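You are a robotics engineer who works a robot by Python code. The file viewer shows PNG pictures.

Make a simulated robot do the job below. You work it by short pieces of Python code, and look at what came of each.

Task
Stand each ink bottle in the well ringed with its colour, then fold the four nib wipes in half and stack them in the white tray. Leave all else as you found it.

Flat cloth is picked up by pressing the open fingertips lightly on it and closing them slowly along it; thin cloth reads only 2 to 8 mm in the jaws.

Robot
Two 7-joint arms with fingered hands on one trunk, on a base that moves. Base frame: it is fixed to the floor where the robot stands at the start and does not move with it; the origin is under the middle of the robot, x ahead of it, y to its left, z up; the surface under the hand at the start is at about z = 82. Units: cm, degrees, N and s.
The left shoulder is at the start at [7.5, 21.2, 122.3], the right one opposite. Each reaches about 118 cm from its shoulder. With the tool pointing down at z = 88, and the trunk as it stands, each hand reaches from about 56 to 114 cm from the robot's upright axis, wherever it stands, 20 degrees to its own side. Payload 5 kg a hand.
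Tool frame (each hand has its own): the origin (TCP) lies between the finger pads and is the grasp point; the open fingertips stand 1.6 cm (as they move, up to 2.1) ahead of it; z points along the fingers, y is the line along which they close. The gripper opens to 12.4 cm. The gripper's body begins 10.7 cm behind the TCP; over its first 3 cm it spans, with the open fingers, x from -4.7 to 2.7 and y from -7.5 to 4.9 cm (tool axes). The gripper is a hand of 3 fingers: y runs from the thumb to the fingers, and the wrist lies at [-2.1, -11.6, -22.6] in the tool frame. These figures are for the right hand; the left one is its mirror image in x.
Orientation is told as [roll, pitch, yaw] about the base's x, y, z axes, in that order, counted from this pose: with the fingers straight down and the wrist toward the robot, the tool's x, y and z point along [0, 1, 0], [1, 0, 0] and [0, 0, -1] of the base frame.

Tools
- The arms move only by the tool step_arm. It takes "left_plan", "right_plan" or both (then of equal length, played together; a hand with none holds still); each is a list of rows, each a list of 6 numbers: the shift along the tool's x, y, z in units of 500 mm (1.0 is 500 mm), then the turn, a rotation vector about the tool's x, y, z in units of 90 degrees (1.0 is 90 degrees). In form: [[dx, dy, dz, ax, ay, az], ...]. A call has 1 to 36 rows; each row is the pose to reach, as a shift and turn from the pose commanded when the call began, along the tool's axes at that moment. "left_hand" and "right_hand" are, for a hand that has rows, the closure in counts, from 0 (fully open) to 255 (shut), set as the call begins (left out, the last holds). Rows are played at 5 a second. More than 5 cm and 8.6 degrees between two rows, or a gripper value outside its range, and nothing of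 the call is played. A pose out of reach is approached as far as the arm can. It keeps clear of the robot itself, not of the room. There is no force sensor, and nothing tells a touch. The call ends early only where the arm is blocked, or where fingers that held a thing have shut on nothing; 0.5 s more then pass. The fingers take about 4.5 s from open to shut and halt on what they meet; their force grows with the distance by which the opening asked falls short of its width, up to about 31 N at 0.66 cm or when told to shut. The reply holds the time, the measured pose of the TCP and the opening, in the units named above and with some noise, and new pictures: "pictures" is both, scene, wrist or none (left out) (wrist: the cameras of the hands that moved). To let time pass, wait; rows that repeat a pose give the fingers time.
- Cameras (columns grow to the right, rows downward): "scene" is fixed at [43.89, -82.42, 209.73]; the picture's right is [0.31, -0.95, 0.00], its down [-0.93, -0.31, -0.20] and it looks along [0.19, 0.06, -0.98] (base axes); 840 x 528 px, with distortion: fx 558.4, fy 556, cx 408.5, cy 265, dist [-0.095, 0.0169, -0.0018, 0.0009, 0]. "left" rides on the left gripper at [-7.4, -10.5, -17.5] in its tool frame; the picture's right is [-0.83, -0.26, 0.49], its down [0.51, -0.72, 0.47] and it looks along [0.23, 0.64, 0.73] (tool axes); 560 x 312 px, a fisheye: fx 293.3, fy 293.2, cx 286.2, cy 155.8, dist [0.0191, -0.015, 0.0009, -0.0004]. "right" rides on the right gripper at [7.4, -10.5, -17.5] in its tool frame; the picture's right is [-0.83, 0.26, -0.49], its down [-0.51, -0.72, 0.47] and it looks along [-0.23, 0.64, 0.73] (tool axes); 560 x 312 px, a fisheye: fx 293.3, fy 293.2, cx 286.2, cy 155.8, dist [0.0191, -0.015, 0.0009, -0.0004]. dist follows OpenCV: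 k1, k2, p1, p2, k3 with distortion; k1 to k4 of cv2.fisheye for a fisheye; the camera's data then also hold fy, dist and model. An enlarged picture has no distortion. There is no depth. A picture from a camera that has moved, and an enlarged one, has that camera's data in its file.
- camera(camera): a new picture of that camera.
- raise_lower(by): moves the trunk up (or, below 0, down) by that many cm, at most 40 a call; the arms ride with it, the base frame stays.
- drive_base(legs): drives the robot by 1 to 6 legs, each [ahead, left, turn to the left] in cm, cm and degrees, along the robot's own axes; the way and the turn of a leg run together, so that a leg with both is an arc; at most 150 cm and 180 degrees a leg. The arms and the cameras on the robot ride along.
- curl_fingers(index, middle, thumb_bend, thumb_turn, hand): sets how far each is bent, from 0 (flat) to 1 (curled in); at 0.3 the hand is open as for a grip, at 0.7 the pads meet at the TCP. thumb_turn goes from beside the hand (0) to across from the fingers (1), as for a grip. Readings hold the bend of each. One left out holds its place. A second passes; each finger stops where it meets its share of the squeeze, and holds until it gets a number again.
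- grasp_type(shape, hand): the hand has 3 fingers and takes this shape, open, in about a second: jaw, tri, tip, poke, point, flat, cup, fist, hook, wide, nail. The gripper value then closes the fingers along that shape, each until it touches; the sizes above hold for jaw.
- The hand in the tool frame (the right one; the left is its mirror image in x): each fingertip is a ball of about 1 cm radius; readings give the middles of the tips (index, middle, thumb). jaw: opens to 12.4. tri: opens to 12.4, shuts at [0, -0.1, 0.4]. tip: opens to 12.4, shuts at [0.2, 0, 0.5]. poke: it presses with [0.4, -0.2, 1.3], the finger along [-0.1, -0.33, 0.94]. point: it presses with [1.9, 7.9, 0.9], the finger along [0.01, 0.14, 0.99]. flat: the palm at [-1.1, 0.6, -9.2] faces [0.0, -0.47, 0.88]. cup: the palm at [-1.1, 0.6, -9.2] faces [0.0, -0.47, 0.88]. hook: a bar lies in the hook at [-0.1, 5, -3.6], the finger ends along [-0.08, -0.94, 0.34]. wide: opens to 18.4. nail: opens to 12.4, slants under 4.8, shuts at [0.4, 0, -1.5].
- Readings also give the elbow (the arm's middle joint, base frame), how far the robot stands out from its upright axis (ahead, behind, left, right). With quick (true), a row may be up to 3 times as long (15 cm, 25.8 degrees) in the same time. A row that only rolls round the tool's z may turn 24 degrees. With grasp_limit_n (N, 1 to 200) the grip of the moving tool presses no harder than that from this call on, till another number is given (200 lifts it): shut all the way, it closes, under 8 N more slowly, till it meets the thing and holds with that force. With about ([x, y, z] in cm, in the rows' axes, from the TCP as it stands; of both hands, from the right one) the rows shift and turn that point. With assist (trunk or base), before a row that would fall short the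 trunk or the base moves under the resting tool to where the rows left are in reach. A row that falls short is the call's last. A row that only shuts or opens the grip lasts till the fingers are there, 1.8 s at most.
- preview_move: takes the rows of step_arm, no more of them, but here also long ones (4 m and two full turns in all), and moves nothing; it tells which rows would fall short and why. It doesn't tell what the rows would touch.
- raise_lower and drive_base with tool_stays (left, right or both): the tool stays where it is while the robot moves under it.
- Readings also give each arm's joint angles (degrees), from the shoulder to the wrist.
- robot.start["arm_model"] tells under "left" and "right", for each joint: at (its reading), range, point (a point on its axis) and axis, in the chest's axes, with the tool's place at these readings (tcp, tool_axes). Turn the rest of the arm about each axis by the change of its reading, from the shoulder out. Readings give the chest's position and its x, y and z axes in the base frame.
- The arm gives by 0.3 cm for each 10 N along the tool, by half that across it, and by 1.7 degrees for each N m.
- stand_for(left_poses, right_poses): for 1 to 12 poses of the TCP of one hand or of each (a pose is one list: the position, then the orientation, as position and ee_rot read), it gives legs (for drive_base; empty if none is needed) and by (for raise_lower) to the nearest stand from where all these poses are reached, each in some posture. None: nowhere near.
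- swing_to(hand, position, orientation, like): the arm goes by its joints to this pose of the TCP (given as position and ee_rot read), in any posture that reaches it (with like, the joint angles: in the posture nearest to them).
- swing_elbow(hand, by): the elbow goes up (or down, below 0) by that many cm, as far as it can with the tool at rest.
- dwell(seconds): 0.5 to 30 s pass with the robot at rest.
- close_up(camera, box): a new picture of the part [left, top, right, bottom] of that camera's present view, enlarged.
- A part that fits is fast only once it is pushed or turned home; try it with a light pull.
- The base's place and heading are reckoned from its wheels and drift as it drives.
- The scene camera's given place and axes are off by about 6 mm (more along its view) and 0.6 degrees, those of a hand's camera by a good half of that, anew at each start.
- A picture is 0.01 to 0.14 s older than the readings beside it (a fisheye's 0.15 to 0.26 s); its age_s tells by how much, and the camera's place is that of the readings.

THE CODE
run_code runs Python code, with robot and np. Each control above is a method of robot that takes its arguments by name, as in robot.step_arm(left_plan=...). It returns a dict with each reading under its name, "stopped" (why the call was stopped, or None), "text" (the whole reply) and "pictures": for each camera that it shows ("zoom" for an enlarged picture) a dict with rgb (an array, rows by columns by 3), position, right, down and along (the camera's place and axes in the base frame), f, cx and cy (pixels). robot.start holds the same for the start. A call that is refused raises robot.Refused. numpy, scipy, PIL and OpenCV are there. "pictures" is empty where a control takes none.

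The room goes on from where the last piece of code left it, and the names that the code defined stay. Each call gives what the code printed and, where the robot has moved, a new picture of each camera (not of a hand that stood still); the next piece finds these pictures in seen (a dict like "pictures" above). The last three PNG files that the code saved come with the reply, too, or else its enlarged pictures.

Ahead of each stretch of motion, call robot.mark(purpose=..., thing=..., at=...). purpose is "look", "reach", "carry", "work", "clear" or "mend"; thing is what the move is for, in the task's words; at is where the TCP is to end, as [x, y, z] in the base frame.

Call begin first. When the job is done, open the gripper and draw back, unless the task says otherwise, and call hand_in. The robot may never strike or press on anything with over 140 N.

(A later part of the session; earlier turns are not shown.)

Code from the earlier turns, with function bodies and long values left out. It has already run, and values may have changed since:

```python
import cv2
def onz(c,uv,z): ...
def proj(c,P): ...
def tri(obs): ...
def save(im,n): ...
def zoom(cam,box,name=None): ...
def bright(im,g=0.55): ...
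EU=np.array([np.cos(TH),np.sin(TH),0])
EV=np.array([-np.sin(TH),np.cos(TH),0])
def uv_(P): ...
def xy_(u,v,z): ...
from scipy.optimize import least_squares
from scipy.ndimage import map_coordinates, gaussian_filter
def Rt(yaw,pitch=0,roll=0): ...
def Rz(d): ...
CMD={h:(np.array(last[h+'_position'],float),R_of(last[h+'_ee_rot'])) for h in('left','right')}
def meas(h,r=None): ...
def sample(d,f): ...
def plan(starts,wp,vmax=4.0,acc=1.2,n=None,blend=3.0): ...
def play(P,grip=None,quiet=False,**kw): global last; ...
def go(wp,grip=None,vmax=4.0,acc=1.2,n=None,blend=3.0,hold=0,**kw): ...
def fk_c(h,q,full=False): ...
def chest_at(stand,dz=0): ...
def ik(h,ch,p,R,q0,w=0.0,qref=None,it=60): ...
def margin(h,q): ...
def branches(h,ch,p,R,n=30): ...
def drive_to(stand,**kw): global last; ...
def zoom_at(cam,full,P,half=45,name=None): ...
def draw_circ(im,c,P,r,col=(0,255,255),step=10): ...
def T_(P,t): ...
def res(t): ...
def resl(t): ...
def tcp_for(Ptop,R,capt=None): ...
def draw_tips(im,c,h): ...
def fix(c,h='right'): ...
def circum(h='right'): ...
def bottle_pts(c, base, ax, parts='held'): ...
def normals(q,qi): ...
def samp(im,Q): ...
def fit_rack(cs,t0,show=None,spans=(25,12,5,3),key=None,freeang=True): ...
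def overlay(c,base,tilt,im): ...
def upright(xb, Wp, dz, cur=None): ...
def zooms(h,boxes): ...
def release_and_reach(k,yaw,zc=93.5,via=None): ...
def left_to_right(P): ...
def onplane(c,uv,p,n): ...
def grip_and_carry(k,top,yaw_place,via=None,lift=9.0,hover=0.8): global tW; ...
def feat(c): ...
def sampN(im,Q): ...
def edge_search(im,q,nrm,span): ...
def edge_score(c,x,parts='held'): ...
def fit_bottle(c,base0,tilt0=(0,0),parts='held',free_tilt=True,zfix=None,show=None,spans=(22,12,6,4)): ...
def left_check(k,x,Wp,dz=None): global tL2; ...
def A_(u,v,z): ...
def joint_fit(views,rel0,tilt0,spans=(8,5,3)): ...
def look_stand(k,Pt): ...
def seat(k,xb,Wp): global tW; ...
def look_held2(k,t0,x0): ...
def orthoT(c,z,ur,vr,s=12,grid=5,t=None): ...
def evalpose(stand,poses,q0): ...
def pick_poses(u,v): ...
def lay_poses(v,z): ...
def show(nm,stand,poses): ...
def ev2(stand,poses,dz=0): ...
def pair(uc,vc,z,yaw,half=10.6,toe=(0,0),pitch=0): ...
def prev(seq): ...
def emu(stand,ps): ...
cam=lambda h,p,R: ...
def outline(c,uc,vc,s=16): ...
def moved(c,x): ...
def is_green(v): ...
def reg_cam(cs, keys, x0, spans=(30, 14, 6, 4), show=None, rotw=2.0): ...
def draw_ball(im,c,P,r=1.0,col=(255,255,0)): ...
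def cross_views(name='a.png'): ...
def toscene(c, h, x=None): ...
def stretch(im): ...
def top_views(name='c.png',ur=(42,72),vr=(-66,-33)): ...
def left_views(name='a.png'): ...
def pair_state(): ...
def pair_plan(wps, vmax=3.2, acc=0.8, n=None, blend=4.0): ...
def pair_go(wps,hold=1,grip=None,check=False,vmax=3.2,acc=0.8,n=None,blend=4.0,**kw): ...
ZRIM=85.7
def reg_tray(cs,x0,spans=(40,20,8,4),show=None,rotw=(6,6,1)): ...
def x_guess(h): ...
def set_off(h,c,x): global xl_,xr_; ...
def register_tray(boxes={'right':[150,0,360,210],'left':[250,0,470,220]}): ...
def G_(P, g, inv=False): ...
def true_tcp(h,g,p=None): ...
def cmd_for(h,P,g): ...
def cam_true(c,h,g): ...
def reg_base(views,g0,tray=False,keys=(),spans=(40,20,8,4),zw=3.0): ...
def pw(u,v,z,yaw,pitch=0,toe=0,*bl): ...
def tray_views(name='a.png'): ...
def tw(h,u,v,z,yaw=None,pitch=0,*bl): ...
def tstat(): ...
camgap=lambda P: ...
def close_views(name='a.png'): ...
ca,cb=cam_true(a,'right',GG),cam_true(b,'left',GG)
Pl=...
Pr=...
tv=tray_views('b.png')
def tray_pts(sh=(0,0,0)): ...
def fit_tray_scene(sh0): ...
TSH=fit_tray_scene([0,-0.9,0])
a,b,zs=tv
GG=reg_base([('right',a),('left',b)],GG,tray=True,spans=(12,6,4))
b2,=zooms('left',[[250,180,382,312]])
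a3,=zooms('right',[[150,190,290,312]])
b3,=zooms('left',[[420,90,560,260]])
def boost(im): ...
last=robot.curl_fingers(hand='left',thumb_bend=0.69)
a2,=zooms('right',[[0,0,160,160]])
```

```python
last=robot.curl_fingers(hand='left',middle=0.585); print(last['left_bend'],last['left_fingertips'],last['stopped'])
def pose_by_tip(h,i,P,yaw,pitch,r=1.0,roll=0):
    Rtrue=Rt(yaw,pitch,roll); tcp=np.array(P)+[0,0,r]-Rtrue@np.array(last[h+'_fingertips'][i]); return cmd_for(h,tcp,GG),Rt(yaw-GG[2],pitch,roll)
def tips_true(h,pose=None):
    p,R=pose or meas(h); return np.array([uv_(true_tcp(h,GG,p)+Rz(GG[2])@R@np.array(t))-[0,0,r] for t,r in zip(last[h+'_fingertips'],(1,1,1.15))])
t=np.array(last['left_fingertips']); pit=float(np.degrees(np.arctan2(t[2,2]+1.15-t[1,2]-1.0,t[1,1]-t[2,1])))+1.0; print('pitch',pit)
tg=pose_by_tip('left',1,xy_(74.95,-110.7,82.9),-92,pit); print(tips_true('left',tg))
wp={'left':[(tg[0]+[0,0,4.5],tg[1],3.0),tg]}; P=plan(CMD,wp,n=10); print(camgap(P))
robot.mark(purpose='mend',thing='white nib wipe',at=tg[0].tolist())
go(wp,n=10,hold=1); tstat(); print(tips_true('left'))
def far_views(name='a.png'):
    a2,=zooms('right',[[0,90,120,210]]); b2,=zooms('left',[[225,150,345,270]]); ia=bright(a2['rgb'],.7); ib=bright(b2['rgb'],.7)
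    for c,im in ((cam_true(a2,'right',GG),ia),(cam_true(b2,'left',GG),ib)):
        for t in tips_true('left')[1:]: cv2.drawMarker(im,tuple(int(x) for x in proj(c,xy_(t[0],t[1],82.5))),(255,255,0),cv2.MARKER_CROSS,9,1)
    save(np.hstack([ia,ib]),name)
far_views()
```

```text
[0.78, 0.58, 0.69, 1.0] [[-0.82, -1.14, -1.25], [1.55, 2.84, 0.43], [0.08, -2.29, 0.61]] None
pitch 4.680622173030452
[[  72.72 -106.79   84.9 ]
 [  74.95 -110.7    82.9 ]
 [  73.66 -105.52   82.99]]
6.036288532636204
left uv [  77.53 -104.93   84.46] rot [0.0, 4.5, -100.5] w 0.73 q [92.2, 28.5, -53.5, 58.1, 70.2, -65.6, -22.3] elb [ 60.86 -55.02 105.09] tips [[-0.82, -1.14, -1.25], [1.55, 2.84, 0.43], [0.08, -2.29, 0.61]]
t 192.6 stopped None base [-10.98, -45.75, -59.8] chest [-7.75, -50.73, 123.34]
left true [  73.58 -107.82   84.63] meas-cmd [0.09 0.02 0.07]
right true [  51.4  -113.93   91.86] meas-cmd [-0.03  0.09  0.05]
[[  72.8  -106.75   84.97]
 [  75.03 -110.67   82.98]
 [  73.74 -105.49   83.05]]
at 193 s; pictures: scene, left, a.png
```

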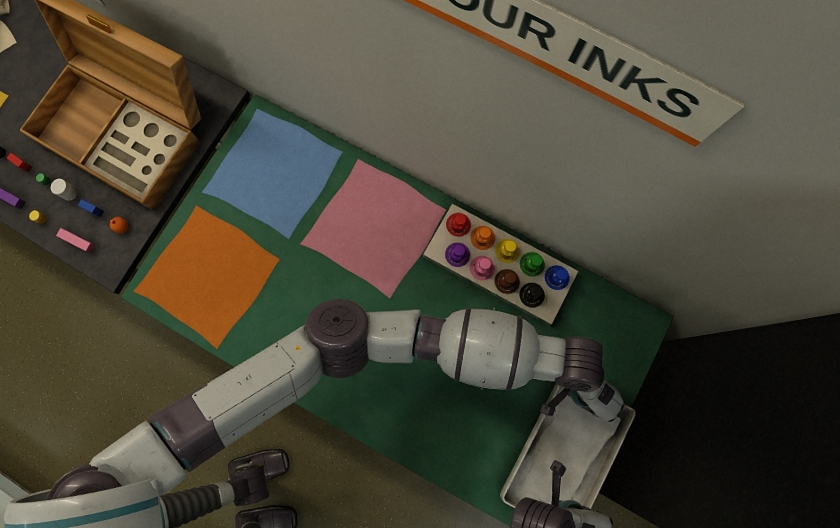

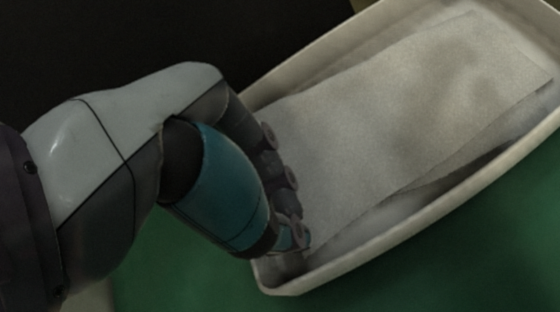

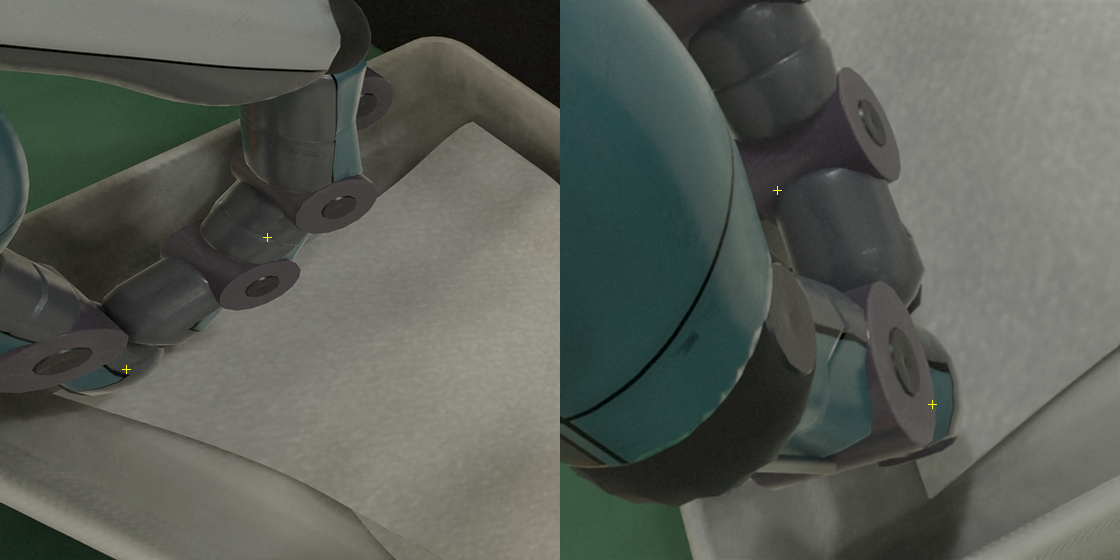

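```python
p,R=CMD['left']; robot.mark(purpose='mend',thing='white nib wipe',at=(p+[0,0,-0.65]).tolist())
go({'left':[(p+xy_(-0.1,-0.1,-0.65),R)]},n=2,hold=1,quiet=True); tstat(); print(tips_true('left'))
d=(meas('left')[0]-CMD['left'][0])[2]
if d<0.14:
    p,R=CMD['left']; go({'left':[(p+[0,0,-0.2],R)]},n=1,hold=1,quiet=True); tstat(); print(tips_true('left'))
last=robot.curl_fingers(hand='left',middle=0.735); print(last['left_bend'],last['left_fingertips']); tstat(); print(tips_true('left'))
far_views(); tv=tray_views('b.png')
```

```text
left true [  73.42 -107.96   84.35] meas-cmd [ 0.02 -0.02  0.44]
right true [  51.37 -113.9    91.89] meas-cmd [-0.06  0.12  0.08]
[[  72.64 -106.89   84.68]
 [  74.85 -110.66   82.71]
 [  73.58 -105.64   82.76]]
[0.78, 0.71, 0.7, 1.0] [[-0.82, -1.14, -1.25], [1.54, 1.06, 0.05], [0.02, -2.18, 0.54]]
left true [  73.4  -107.93   84.17] meas-cmd [0.   0.01 0.26]
right true [  51.39 -113.92   91.87] meas-cmd [-0.04  0.1   0.06]
[[  72.61 -106.87   84.51]
 [  74.9  -109.04   83.04]
 [  73.49 -105.72   82.66]]
at 195 s; pictures: scene, left, a.png, b.png, c.png
```

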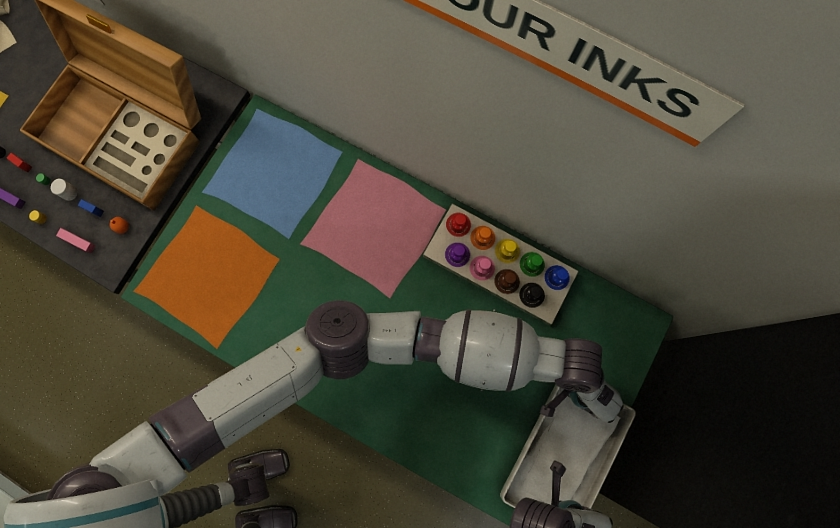

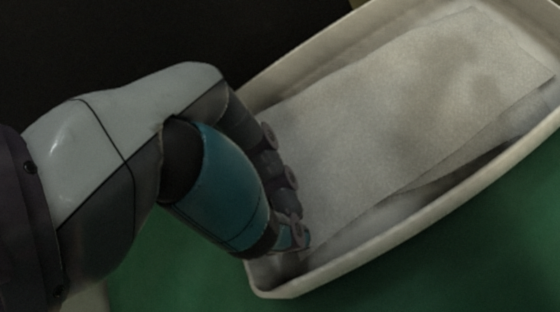

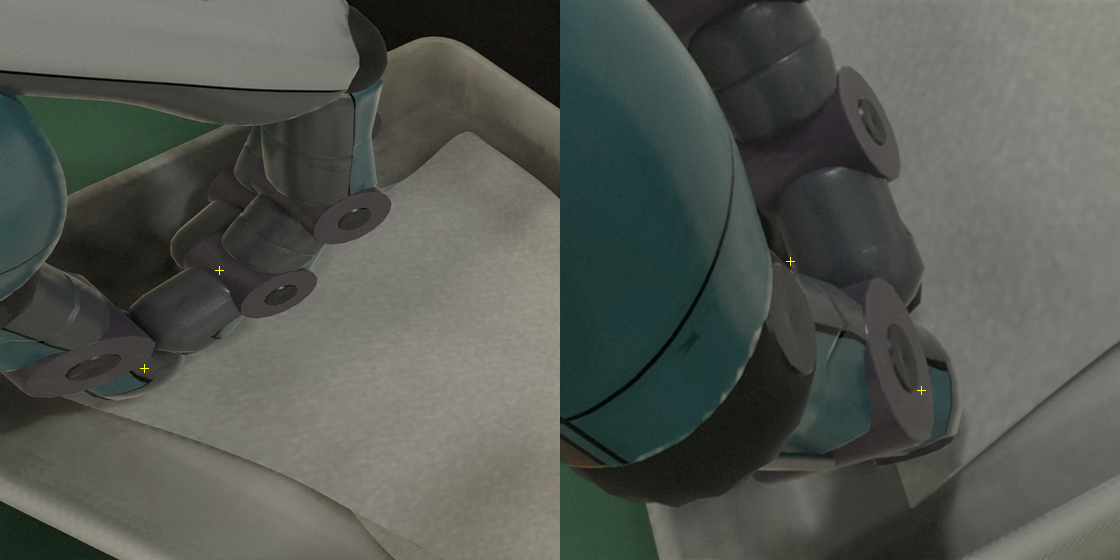

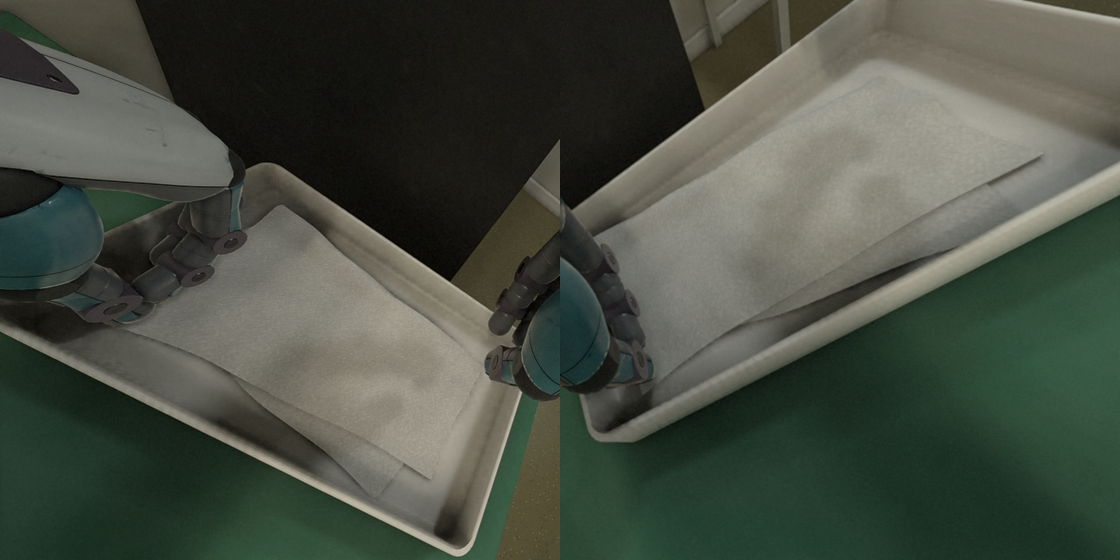

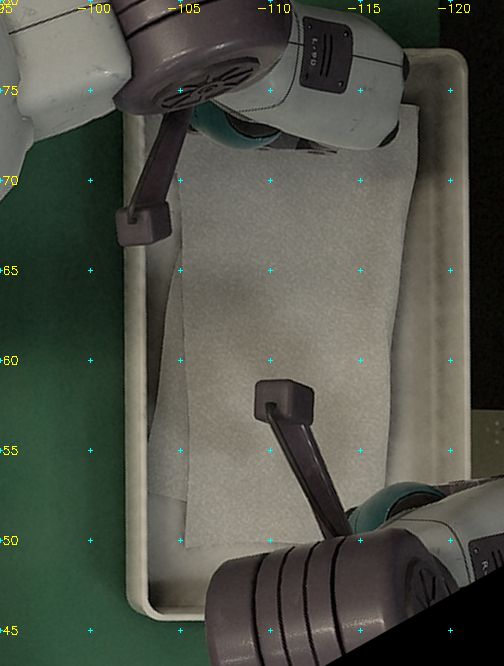

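```python
p,R=CMD['left']; tg=tw('left',71.5,-111,92,-90); robot.mark(purpose='clear',thing='white nib wipe',at=tg[0].tolist())
go({'left':[(p+xy_(-0.2,-0.3,4),R,2.0),tg]},n=8,hold=1); tstat()
def tray_ortho(name='b.png',z=82.8):
    a,=zooms('right',[[0,0,340,312]]); b,=zooms('left',[[230,0,560,312]])
    save(np.hstack([boost(orthoT(cam_true(a,'right',GG),z,(44,79),(-122,-99),s=20,grid=2)),boost(orthoT(cam_true(b,'left',GG),z,(44,79),(-122,-99),s=20,grid=2))]),name); return a,b
tray_ortho(); a2,=zooms('right',[[0,55,150,205]]); save(bright(a2['rgb'],.7),'a.png')
```

```text
left uv [  75.61 -108.15   91.91] rot [-0.1, 0.2, -98.4] w 0.72 q [95.2, 28.3, -53.0, 62.5, 69.1, -65.9, -15.3] elb [ 61.38 -55.73 107.4 ] tips [[-0.82, -1.14, -1.25], [1.49, 0.16, -0.1], [0.02, -2.18, 0.54]]
t 196.7 stopped None base [-10.98, -45.75, -59.8] chest [-7.76, -50.73, 123.41]
left true [  71.51 -110.94   92.08] meas-cmd [0.02 0.05 0.08]
right true [  51.41 -113.92   91.84] meas-cmd [-0.02  0.09  0.03]
at 197 s; pictures: scene, left, b.png, a.png
```

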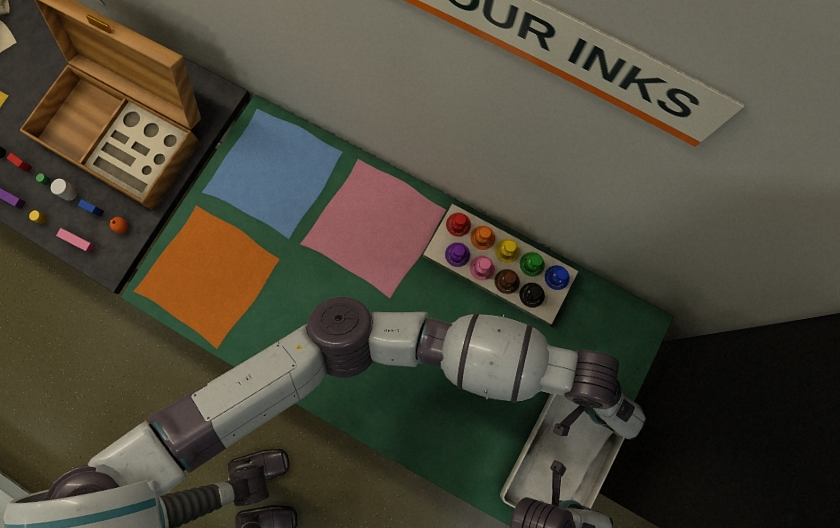

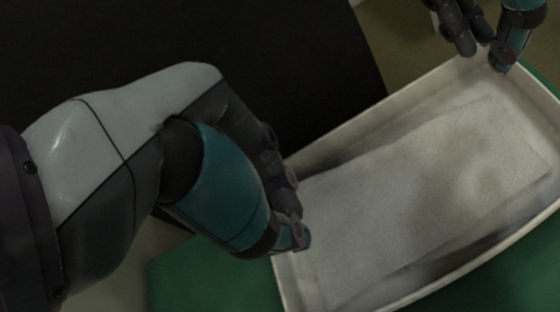

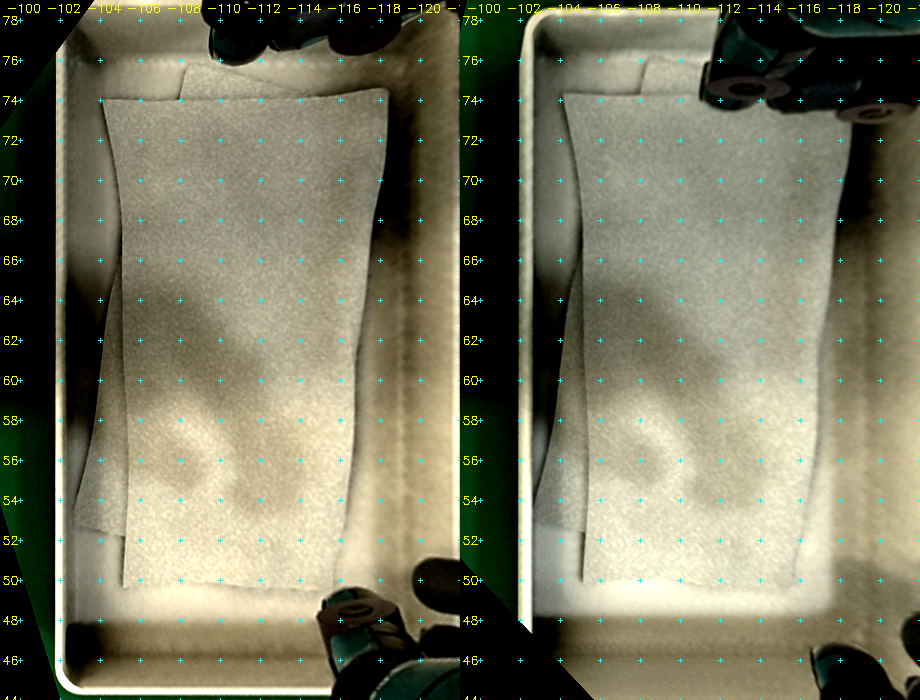

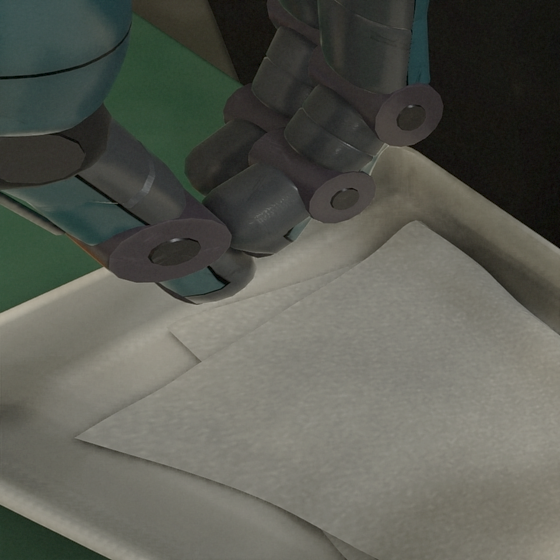

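```python
wp={'right':[tw('right',53.8,-110.2,87.0,-84,0,2.5),tw('right',53.8,-110.2,84.1,-84)]}
robot.mark(purpose='mend',thing='white nib wipe',at=wp['right'][-1][0].tolist())
go(wp,n=9,hold=1,quiet=True); tstat(); zt=uv_(true_tcp('right',GG))[2]; d=(meas('right')[0]-CMD['right'][0])[2]
zc=zt-0.15 if d>0.12 else zt-0.25
wp={'right':[tw('right',55.5,-107.4,zc)]}; robot.mark(purpose='mend',thing='white nib wipe',at=wp['right'][-1][0].tolist())
go(wp,n=7,hold=1,quiet=True); tstat()
tray_ortho(); close_views()
```

```text
left true [  71.5  -110.91   92.08] meas-cmd [0.02 0.09 0.08]
right true [  53.79 -110.12   84.24] meas-cmd [-0.    0.08  0.14]
left true [  71.47 -110.91   92.1 ] meas-cmd [-0.01  0.09  0.1 ]
right true [  55.44 -107.31   84.28] meas-cmd [-0.05  0.1   0.19]
at 201 s; pictures: scene, right, b.png, a.png
```

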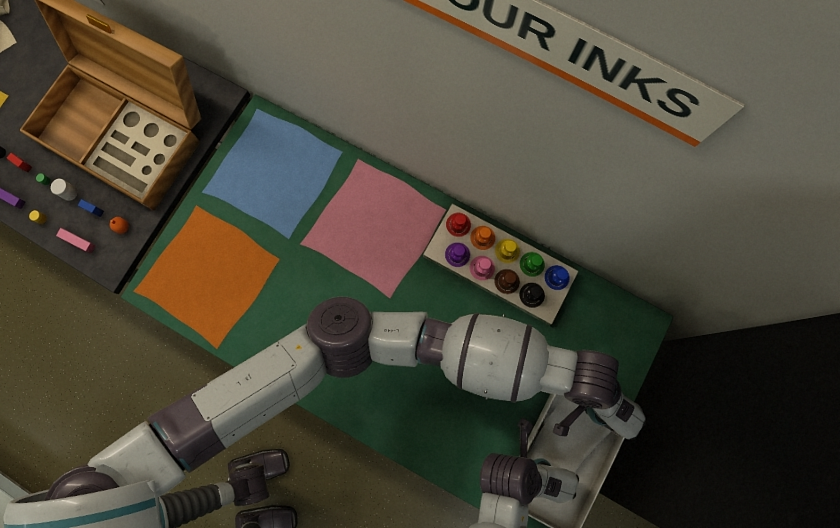

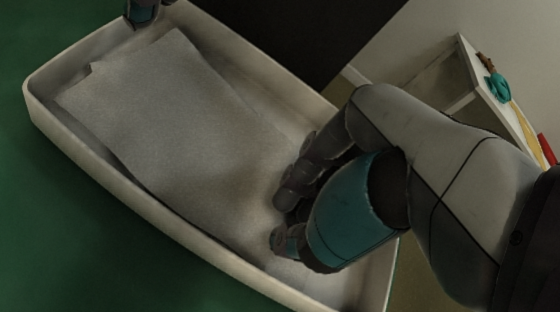

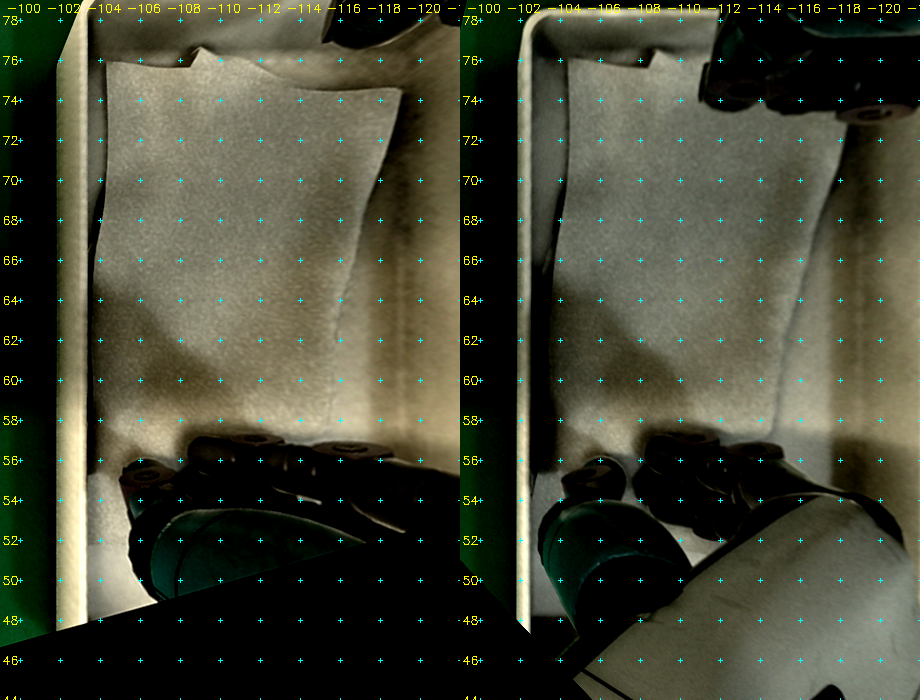

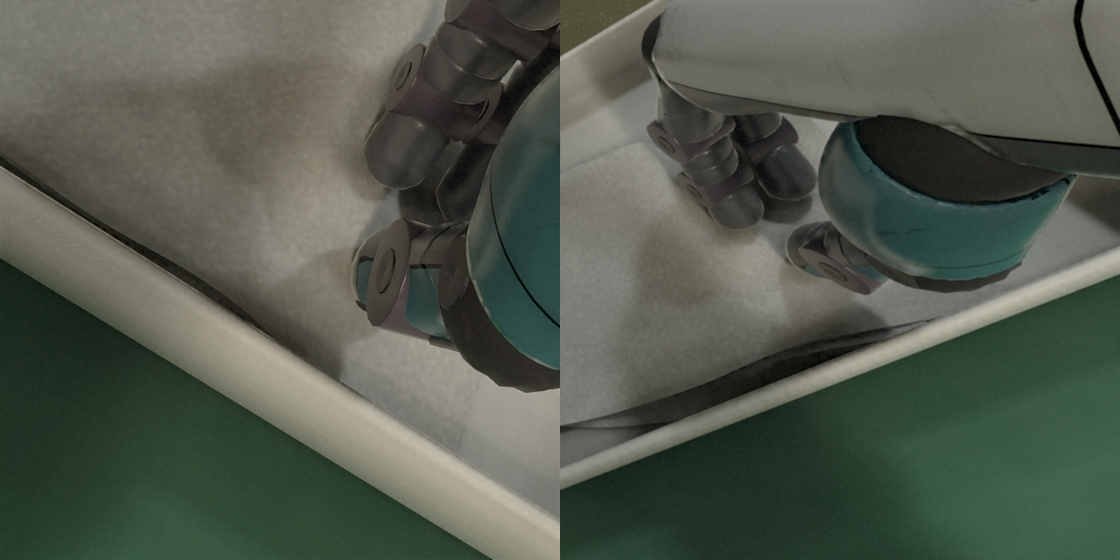

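```python
tg=tw('right',51.4,-111,92,-84); robot.mark(purpose='clear',thing='white nib wipe',at=tg[0].tolist())
go({'right':[tw('right',55.3,-107.8,88,-84,0,2.0),tg]},n=7,hold=1,quiet=True); tstat()
a,b=tray_ortho()
a2,=zooms('right',[[0,55,150,205]]); b2,=zooms('left',[[250,180,382,312]]); a3,=zooms('right',[[150,170,292,312]]); b3,=zooms('left',[[420,90,560,260]])
save(np.vstack([np.hstack([bright(a2['rgb'],.8),bright(b2['rgb'],.8)]),np.hstack([bright(a3['rgb'],.8),bright(b3['rgb'],.8)])]),'a.png')
zs=zoom('scene',[490,400,630,488]); save(boost(zs['rgb']),'c.png')
```

```text
left true [  71.5  -110.94   92.04] meas-cmd [0.01 0.06 0.04]
right true [  51.43 -110.89   92.12] meas-cmd [0.05 0.11 0.12]
at 203 s; pictures: scene, right, b.png, a.png, c.png
```

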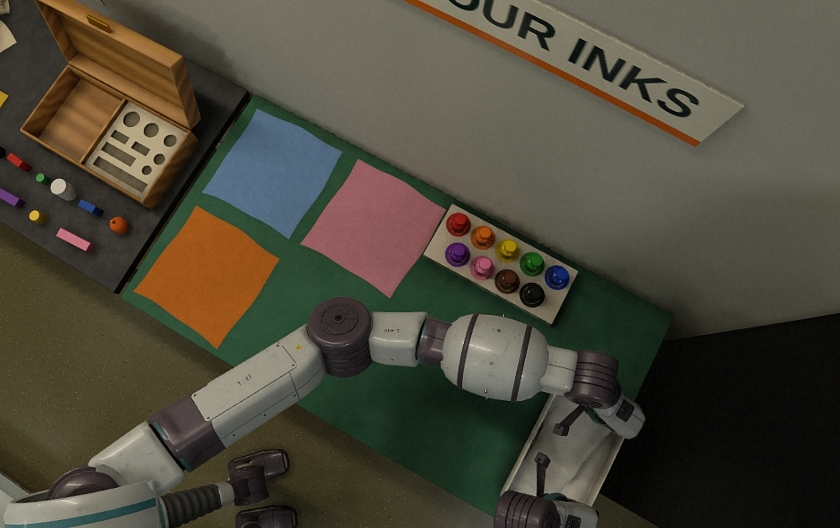

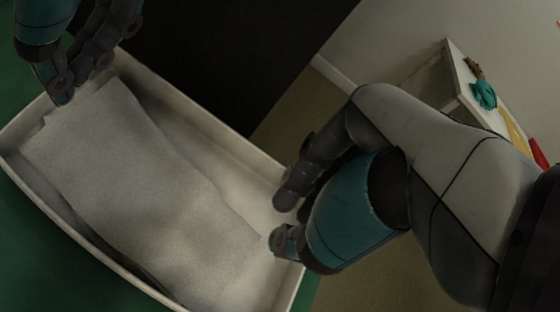

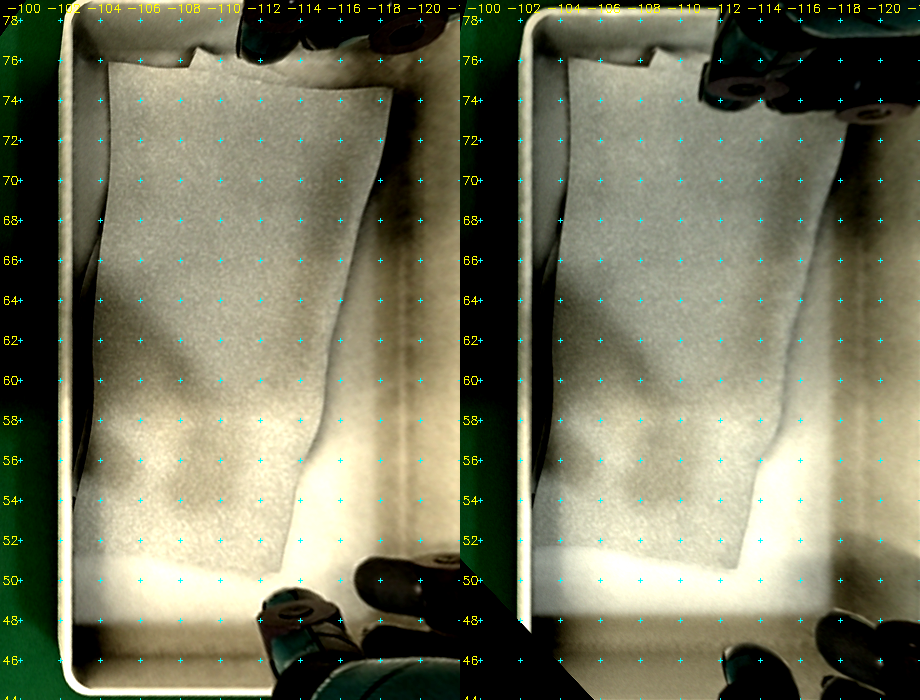

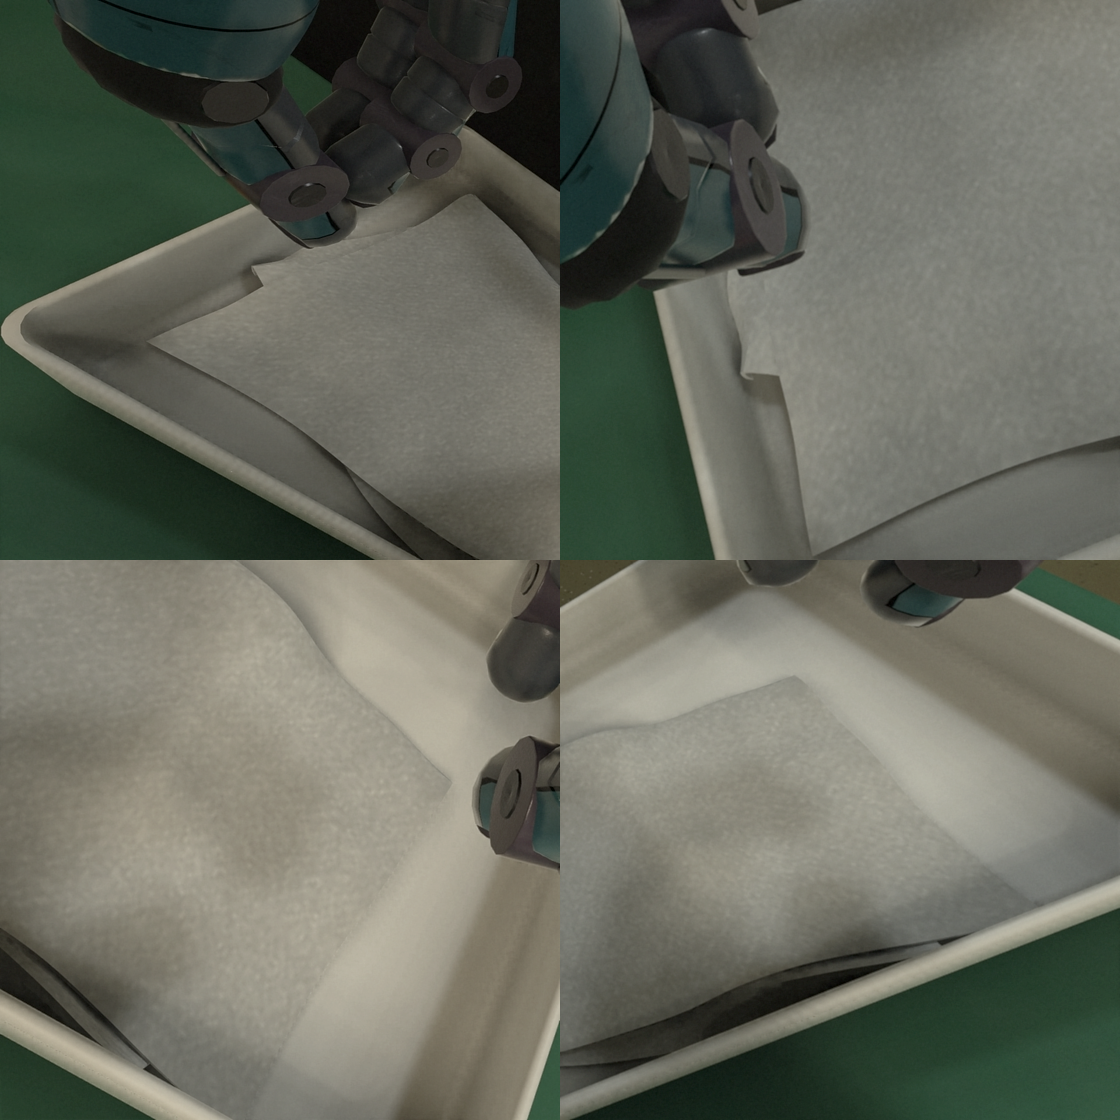

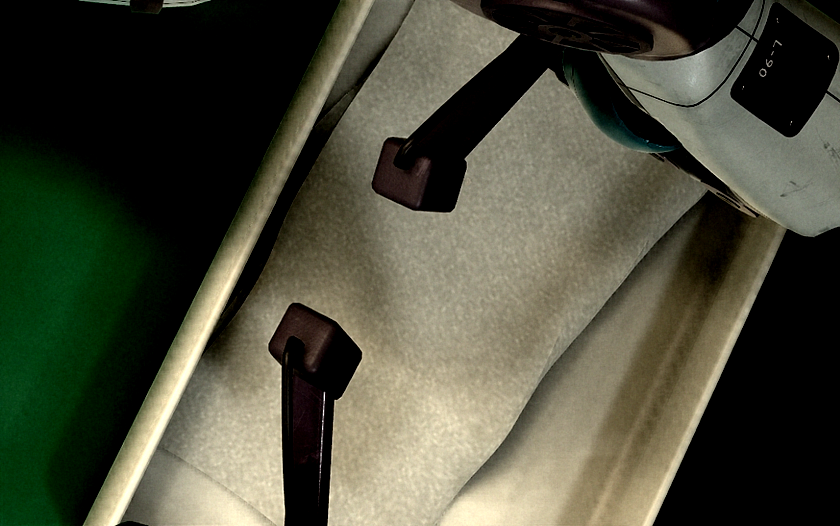

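```python
robot.mark(purpose='mend',thing='white nib wipe',at=tw('right',51.6,-108.6,84.1,-84)[0].tolist())
last=robot.curl_fingers(hand='left',thumb_bend=0.22,index=0.88,middle=0.6)
go({'right':[tw('right',54.3,-107.9,87.0,-84,0,2.5),tw('right',54.3,-107.9,84.12,-84)]},n=8,quiet=True); tstat()
go({'right':[tw('right',51.6,-108.6,84.1)]},n=6,quiet=True); tstat()
print(last['left_bend'],last['left_fingertips'])
tray_ortho(); a2,=zooms('right',[[20,0,170,150]]); b2,=zooms('left',[[250,160,402,312]]); save(np.hstack([bright(a2['rgb'],.8),bright(b2['rgb'],.8)]),'a.png')
```

```text
left true [  71.49 -110.89   92.09] meas-cmd [0.01 0.11 0.09]
right true [  54.29 -107.78   84.28] meas-cmd [0.   0.12 0.16]
left true [  71.48 -110.91   92.08] meas-cmd [-0.    0.09  0.08]
right true [  51.61 -108.48   84.28] meas-cmd [0.03 0.12 0.18]
[0.88, 0.6, 0.29, 1.0] [[-0.73, -1.82, -3.99], [1.48, 2.53, 0.48], [0.87, -7.92, -0.09]]
at 208 s; pictures: scene, right, left, b.png, a.png
```

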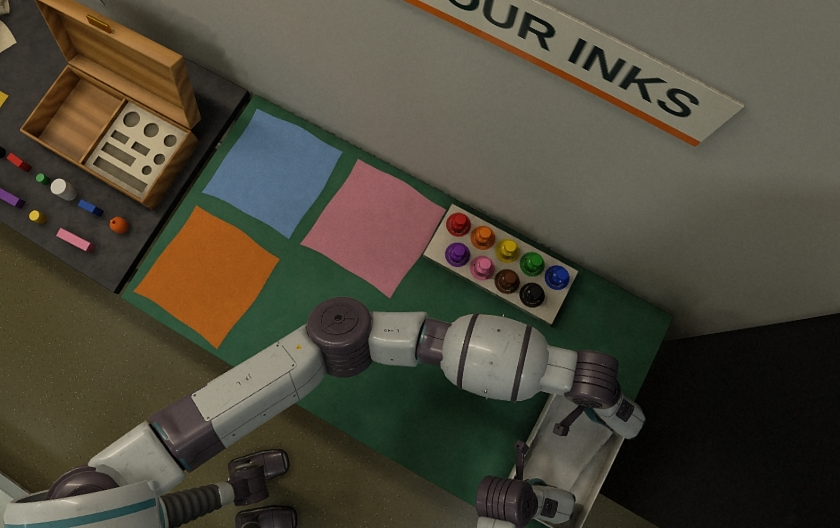

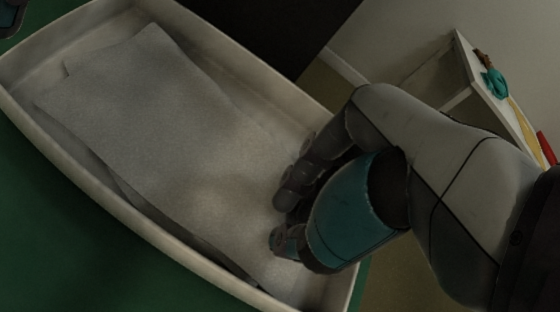

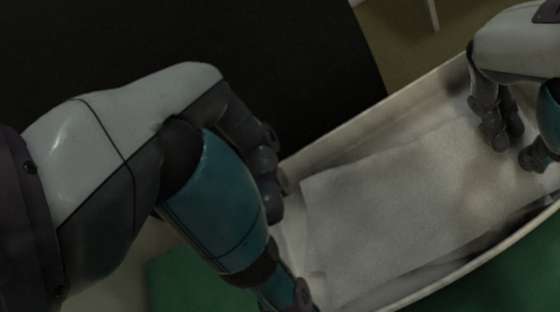

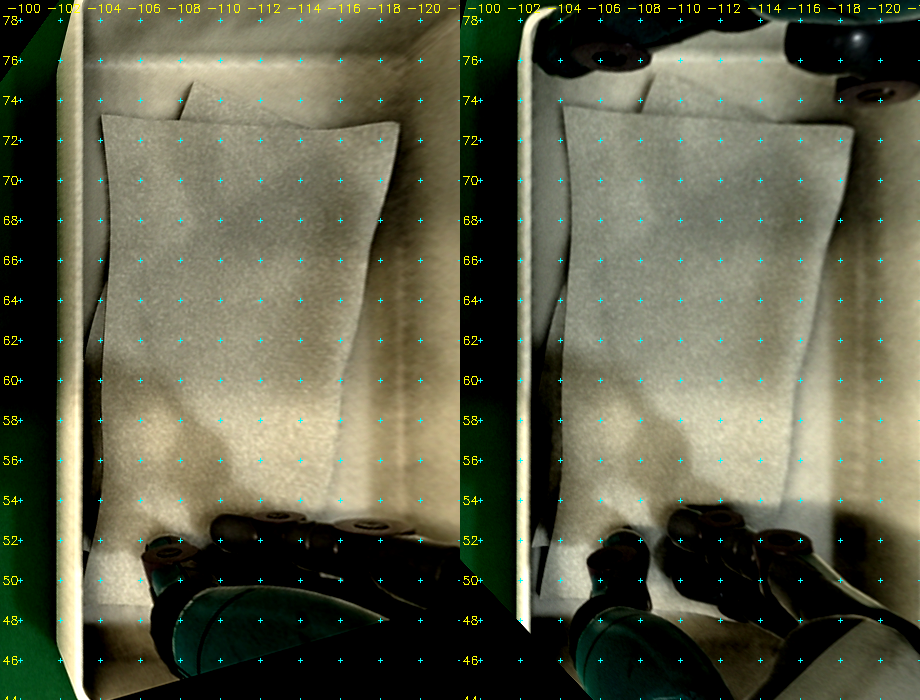

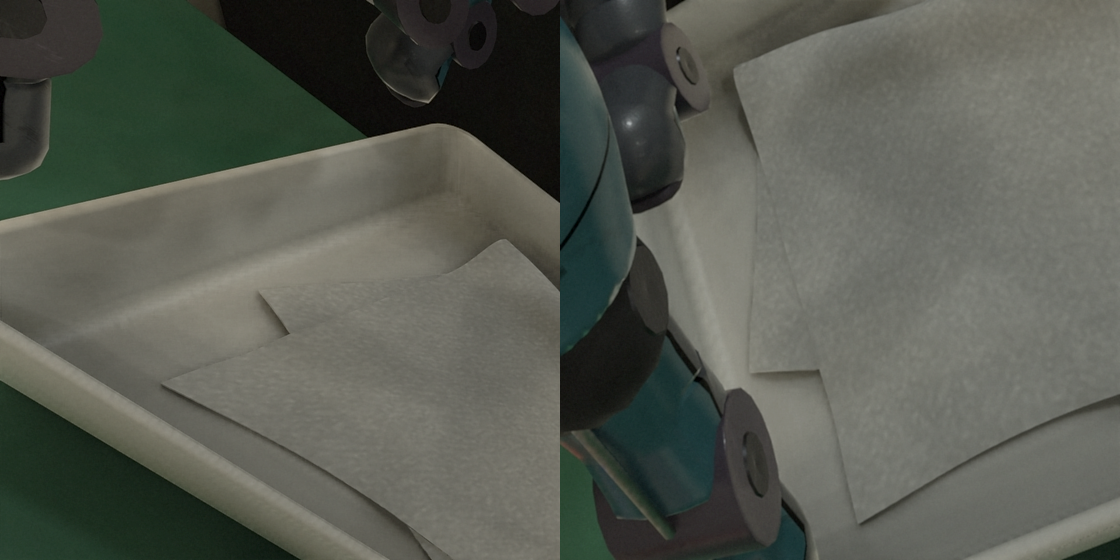

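```python
tg=pose_by_tip('left',1,xy_(74.35,-109.5,82.5),-91,12); print(tips_true('left',tg))
wp={'left':[(tg[0]+[0,0,5],tg[1],3.0),tg]}; P=plan(CMD,wp,n=11); print(camgap(P))
robot.mark(purpose='mend',thing='white nib wipe',at=tg[0].tolist())
go(wp,n=11,hold=1,quiet=True); tstat(); print(tips_true('left'))
d=(meas('left')[0]-CMD['left'][0])[2]; p,R=CMD['left']; dz=float(np.clip(d-0.22,-0.18,0.3))
ev=Rz(-GG[2])@EV
go({'left':[(p+[0,0,dz]+0.2*ev,R,0.1),(p+[0,0,dz]+2.8*ev,R)]},n=7,hold=1,quiet=True); tstat(); print(tips_true('left'))
tray_ortho(); a2,=zooms('right',[[0,0,150,150]]); b2,=zooms('left',[[230,140,402,312]]); save(np.hstack([bright(a2['rgb'],.8),bright(b2['rgb'],.8)]),'a.png')
```

```text
[[  72.2  -106.14   87.78]
 [  74.35 -109.5    82.5 ]
 [  73.92  -99.39   85.08]]
7.874425042942426
left true [  72.86 -107.05   84.65] meas-cmd [-0.04  0.05  0.16]
right true [  51.59 -108.51   84.27] meas-cmd [0.01 0.09 0.17]
[[  72.16 -106.07   87.93]
 [  74.35 -109.46   82.76]
 [  73.88  -99.34   85.21]]
left true [  72.92 -104.26   84.57] meas-cmd [0.01 0.03 0.14]
right true [  51.58 -108.51   84.24] meas-cmd [-0.    0.09  0.14]
[[  72.21 -103.28   87.85]
 [  74.42 -106.67   82.69]
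 [  73.93  -96.54   85.12]]
at 212 s; pictures: scene, right, left, b.png, a.png
```

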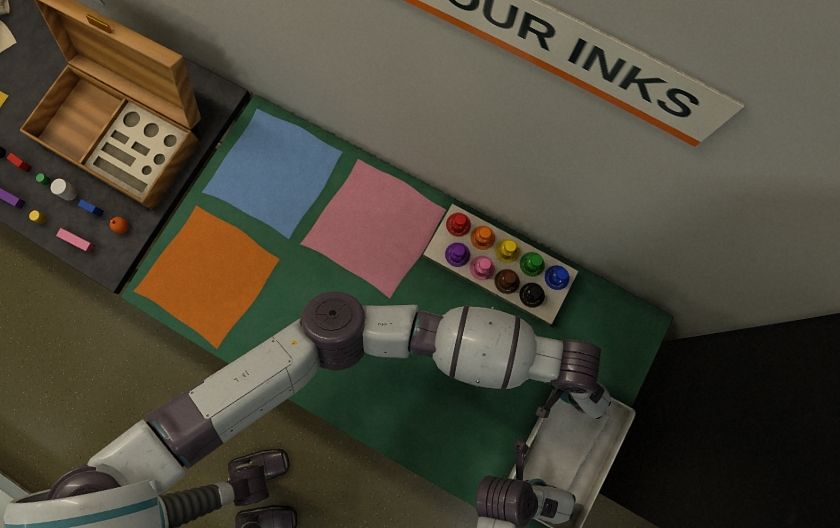

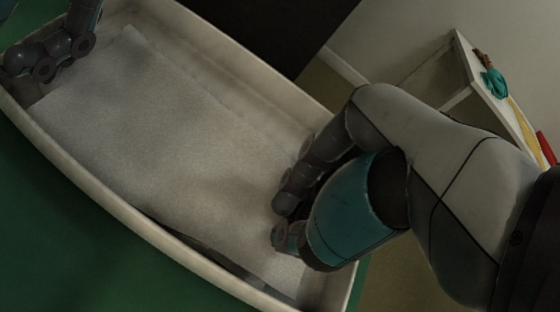

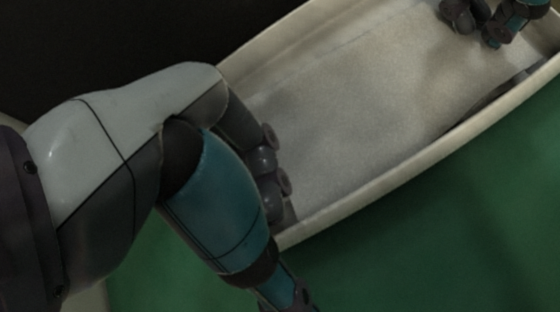

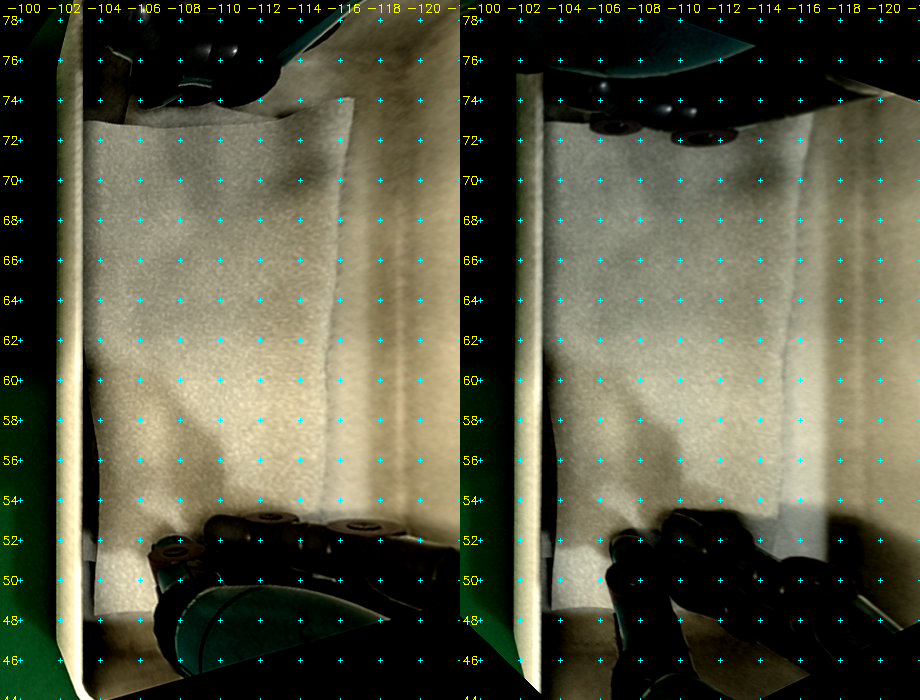

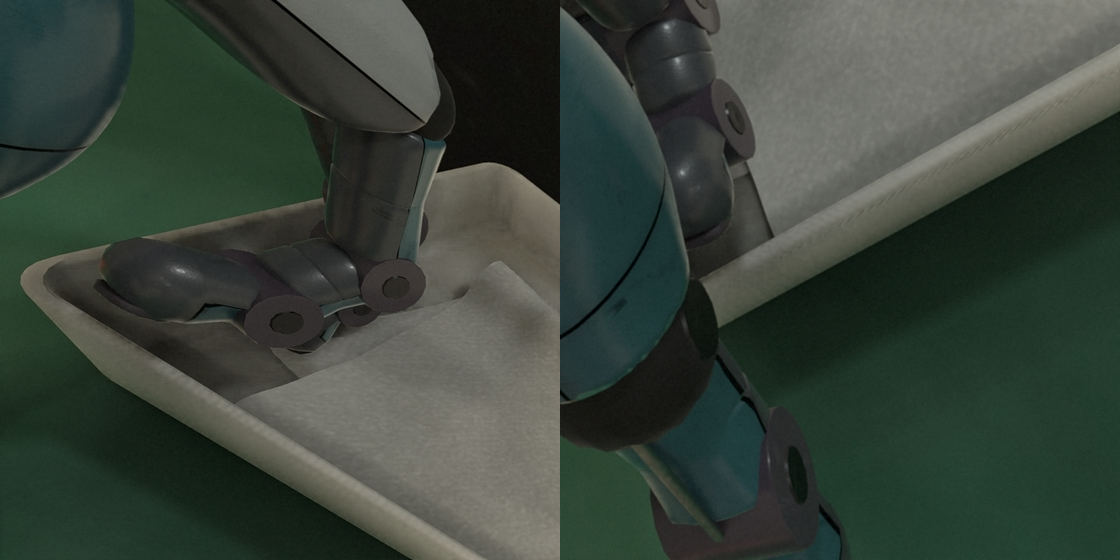

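```python
p,R=CMD['left']; robot.mark(purpose='mend',thing='white nib wipe',at=(p+0.7*ev).tolist())
go({'left':[(p+0.7*ev,R)]},n=3,quiet=True)
tl=tw('left',71.5,-109,94,-90); tr=tw('right',51,-109,94,-84); robot.mark(purpose='clear',thing='white nib wipe',at=tr[0].tolist())
go({'left':[(CMD['left'][0]+[0,0,5]-0.3*ev,R,2.0),tl],'right':[(CMD['right'][0]+[0,0,5],CMD['right'][1],2.0),tr]},n=8,hold=1); tstat()
a,b=tray_ortho(); a2,=zooms('right',[[0,70,150,220]]); b3,=zooms('left',[[410,110,560,260]]); save(np.hstack([bright(a2['rgb'],.8),bright(b3['rgb'],.8)]),'a.png')
```

```text
left uv [  75.49 -106.19   93.87] rot [-0.2, 0.1, -98.6] w 5.8 q [94.9, 30.9, -51.7, 66.9, 69.5, -68.0, -13.9] elb [ 62.21 -53.72 107.5 ] tips [[-0.73, -1.82, -3.99], [1.54, 2.51, 0.38], [0.87, -7.92, -0.09]]
right uv [  55.37 -106.79   93.95] rot [0.1, 0.0, -92.4] w 0.87 q [114.5, 18.6, -91.9, 89.5, 50.4, -95.5, 103.0] elb [   9.39 -109.27  119.2 ] tips [[0.93, 1.3, 0.51], [-1.54, 1.42, 0.52], [0.02, -1.59, 0.38]]
t 214.9 stopped None base [-10.98, -45.75, -59.8] chest [-7.77, -50.74, 123.38]
left true [  71.49 -108.98   94.04] meas-cmd [-0.01  0.03  0.04]
right true [  51.   -108.91   94.03] meas-cmd [0.01 0.09 0.03]
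at 215 s; pictures: scene, right, left, b.png, a.png
```

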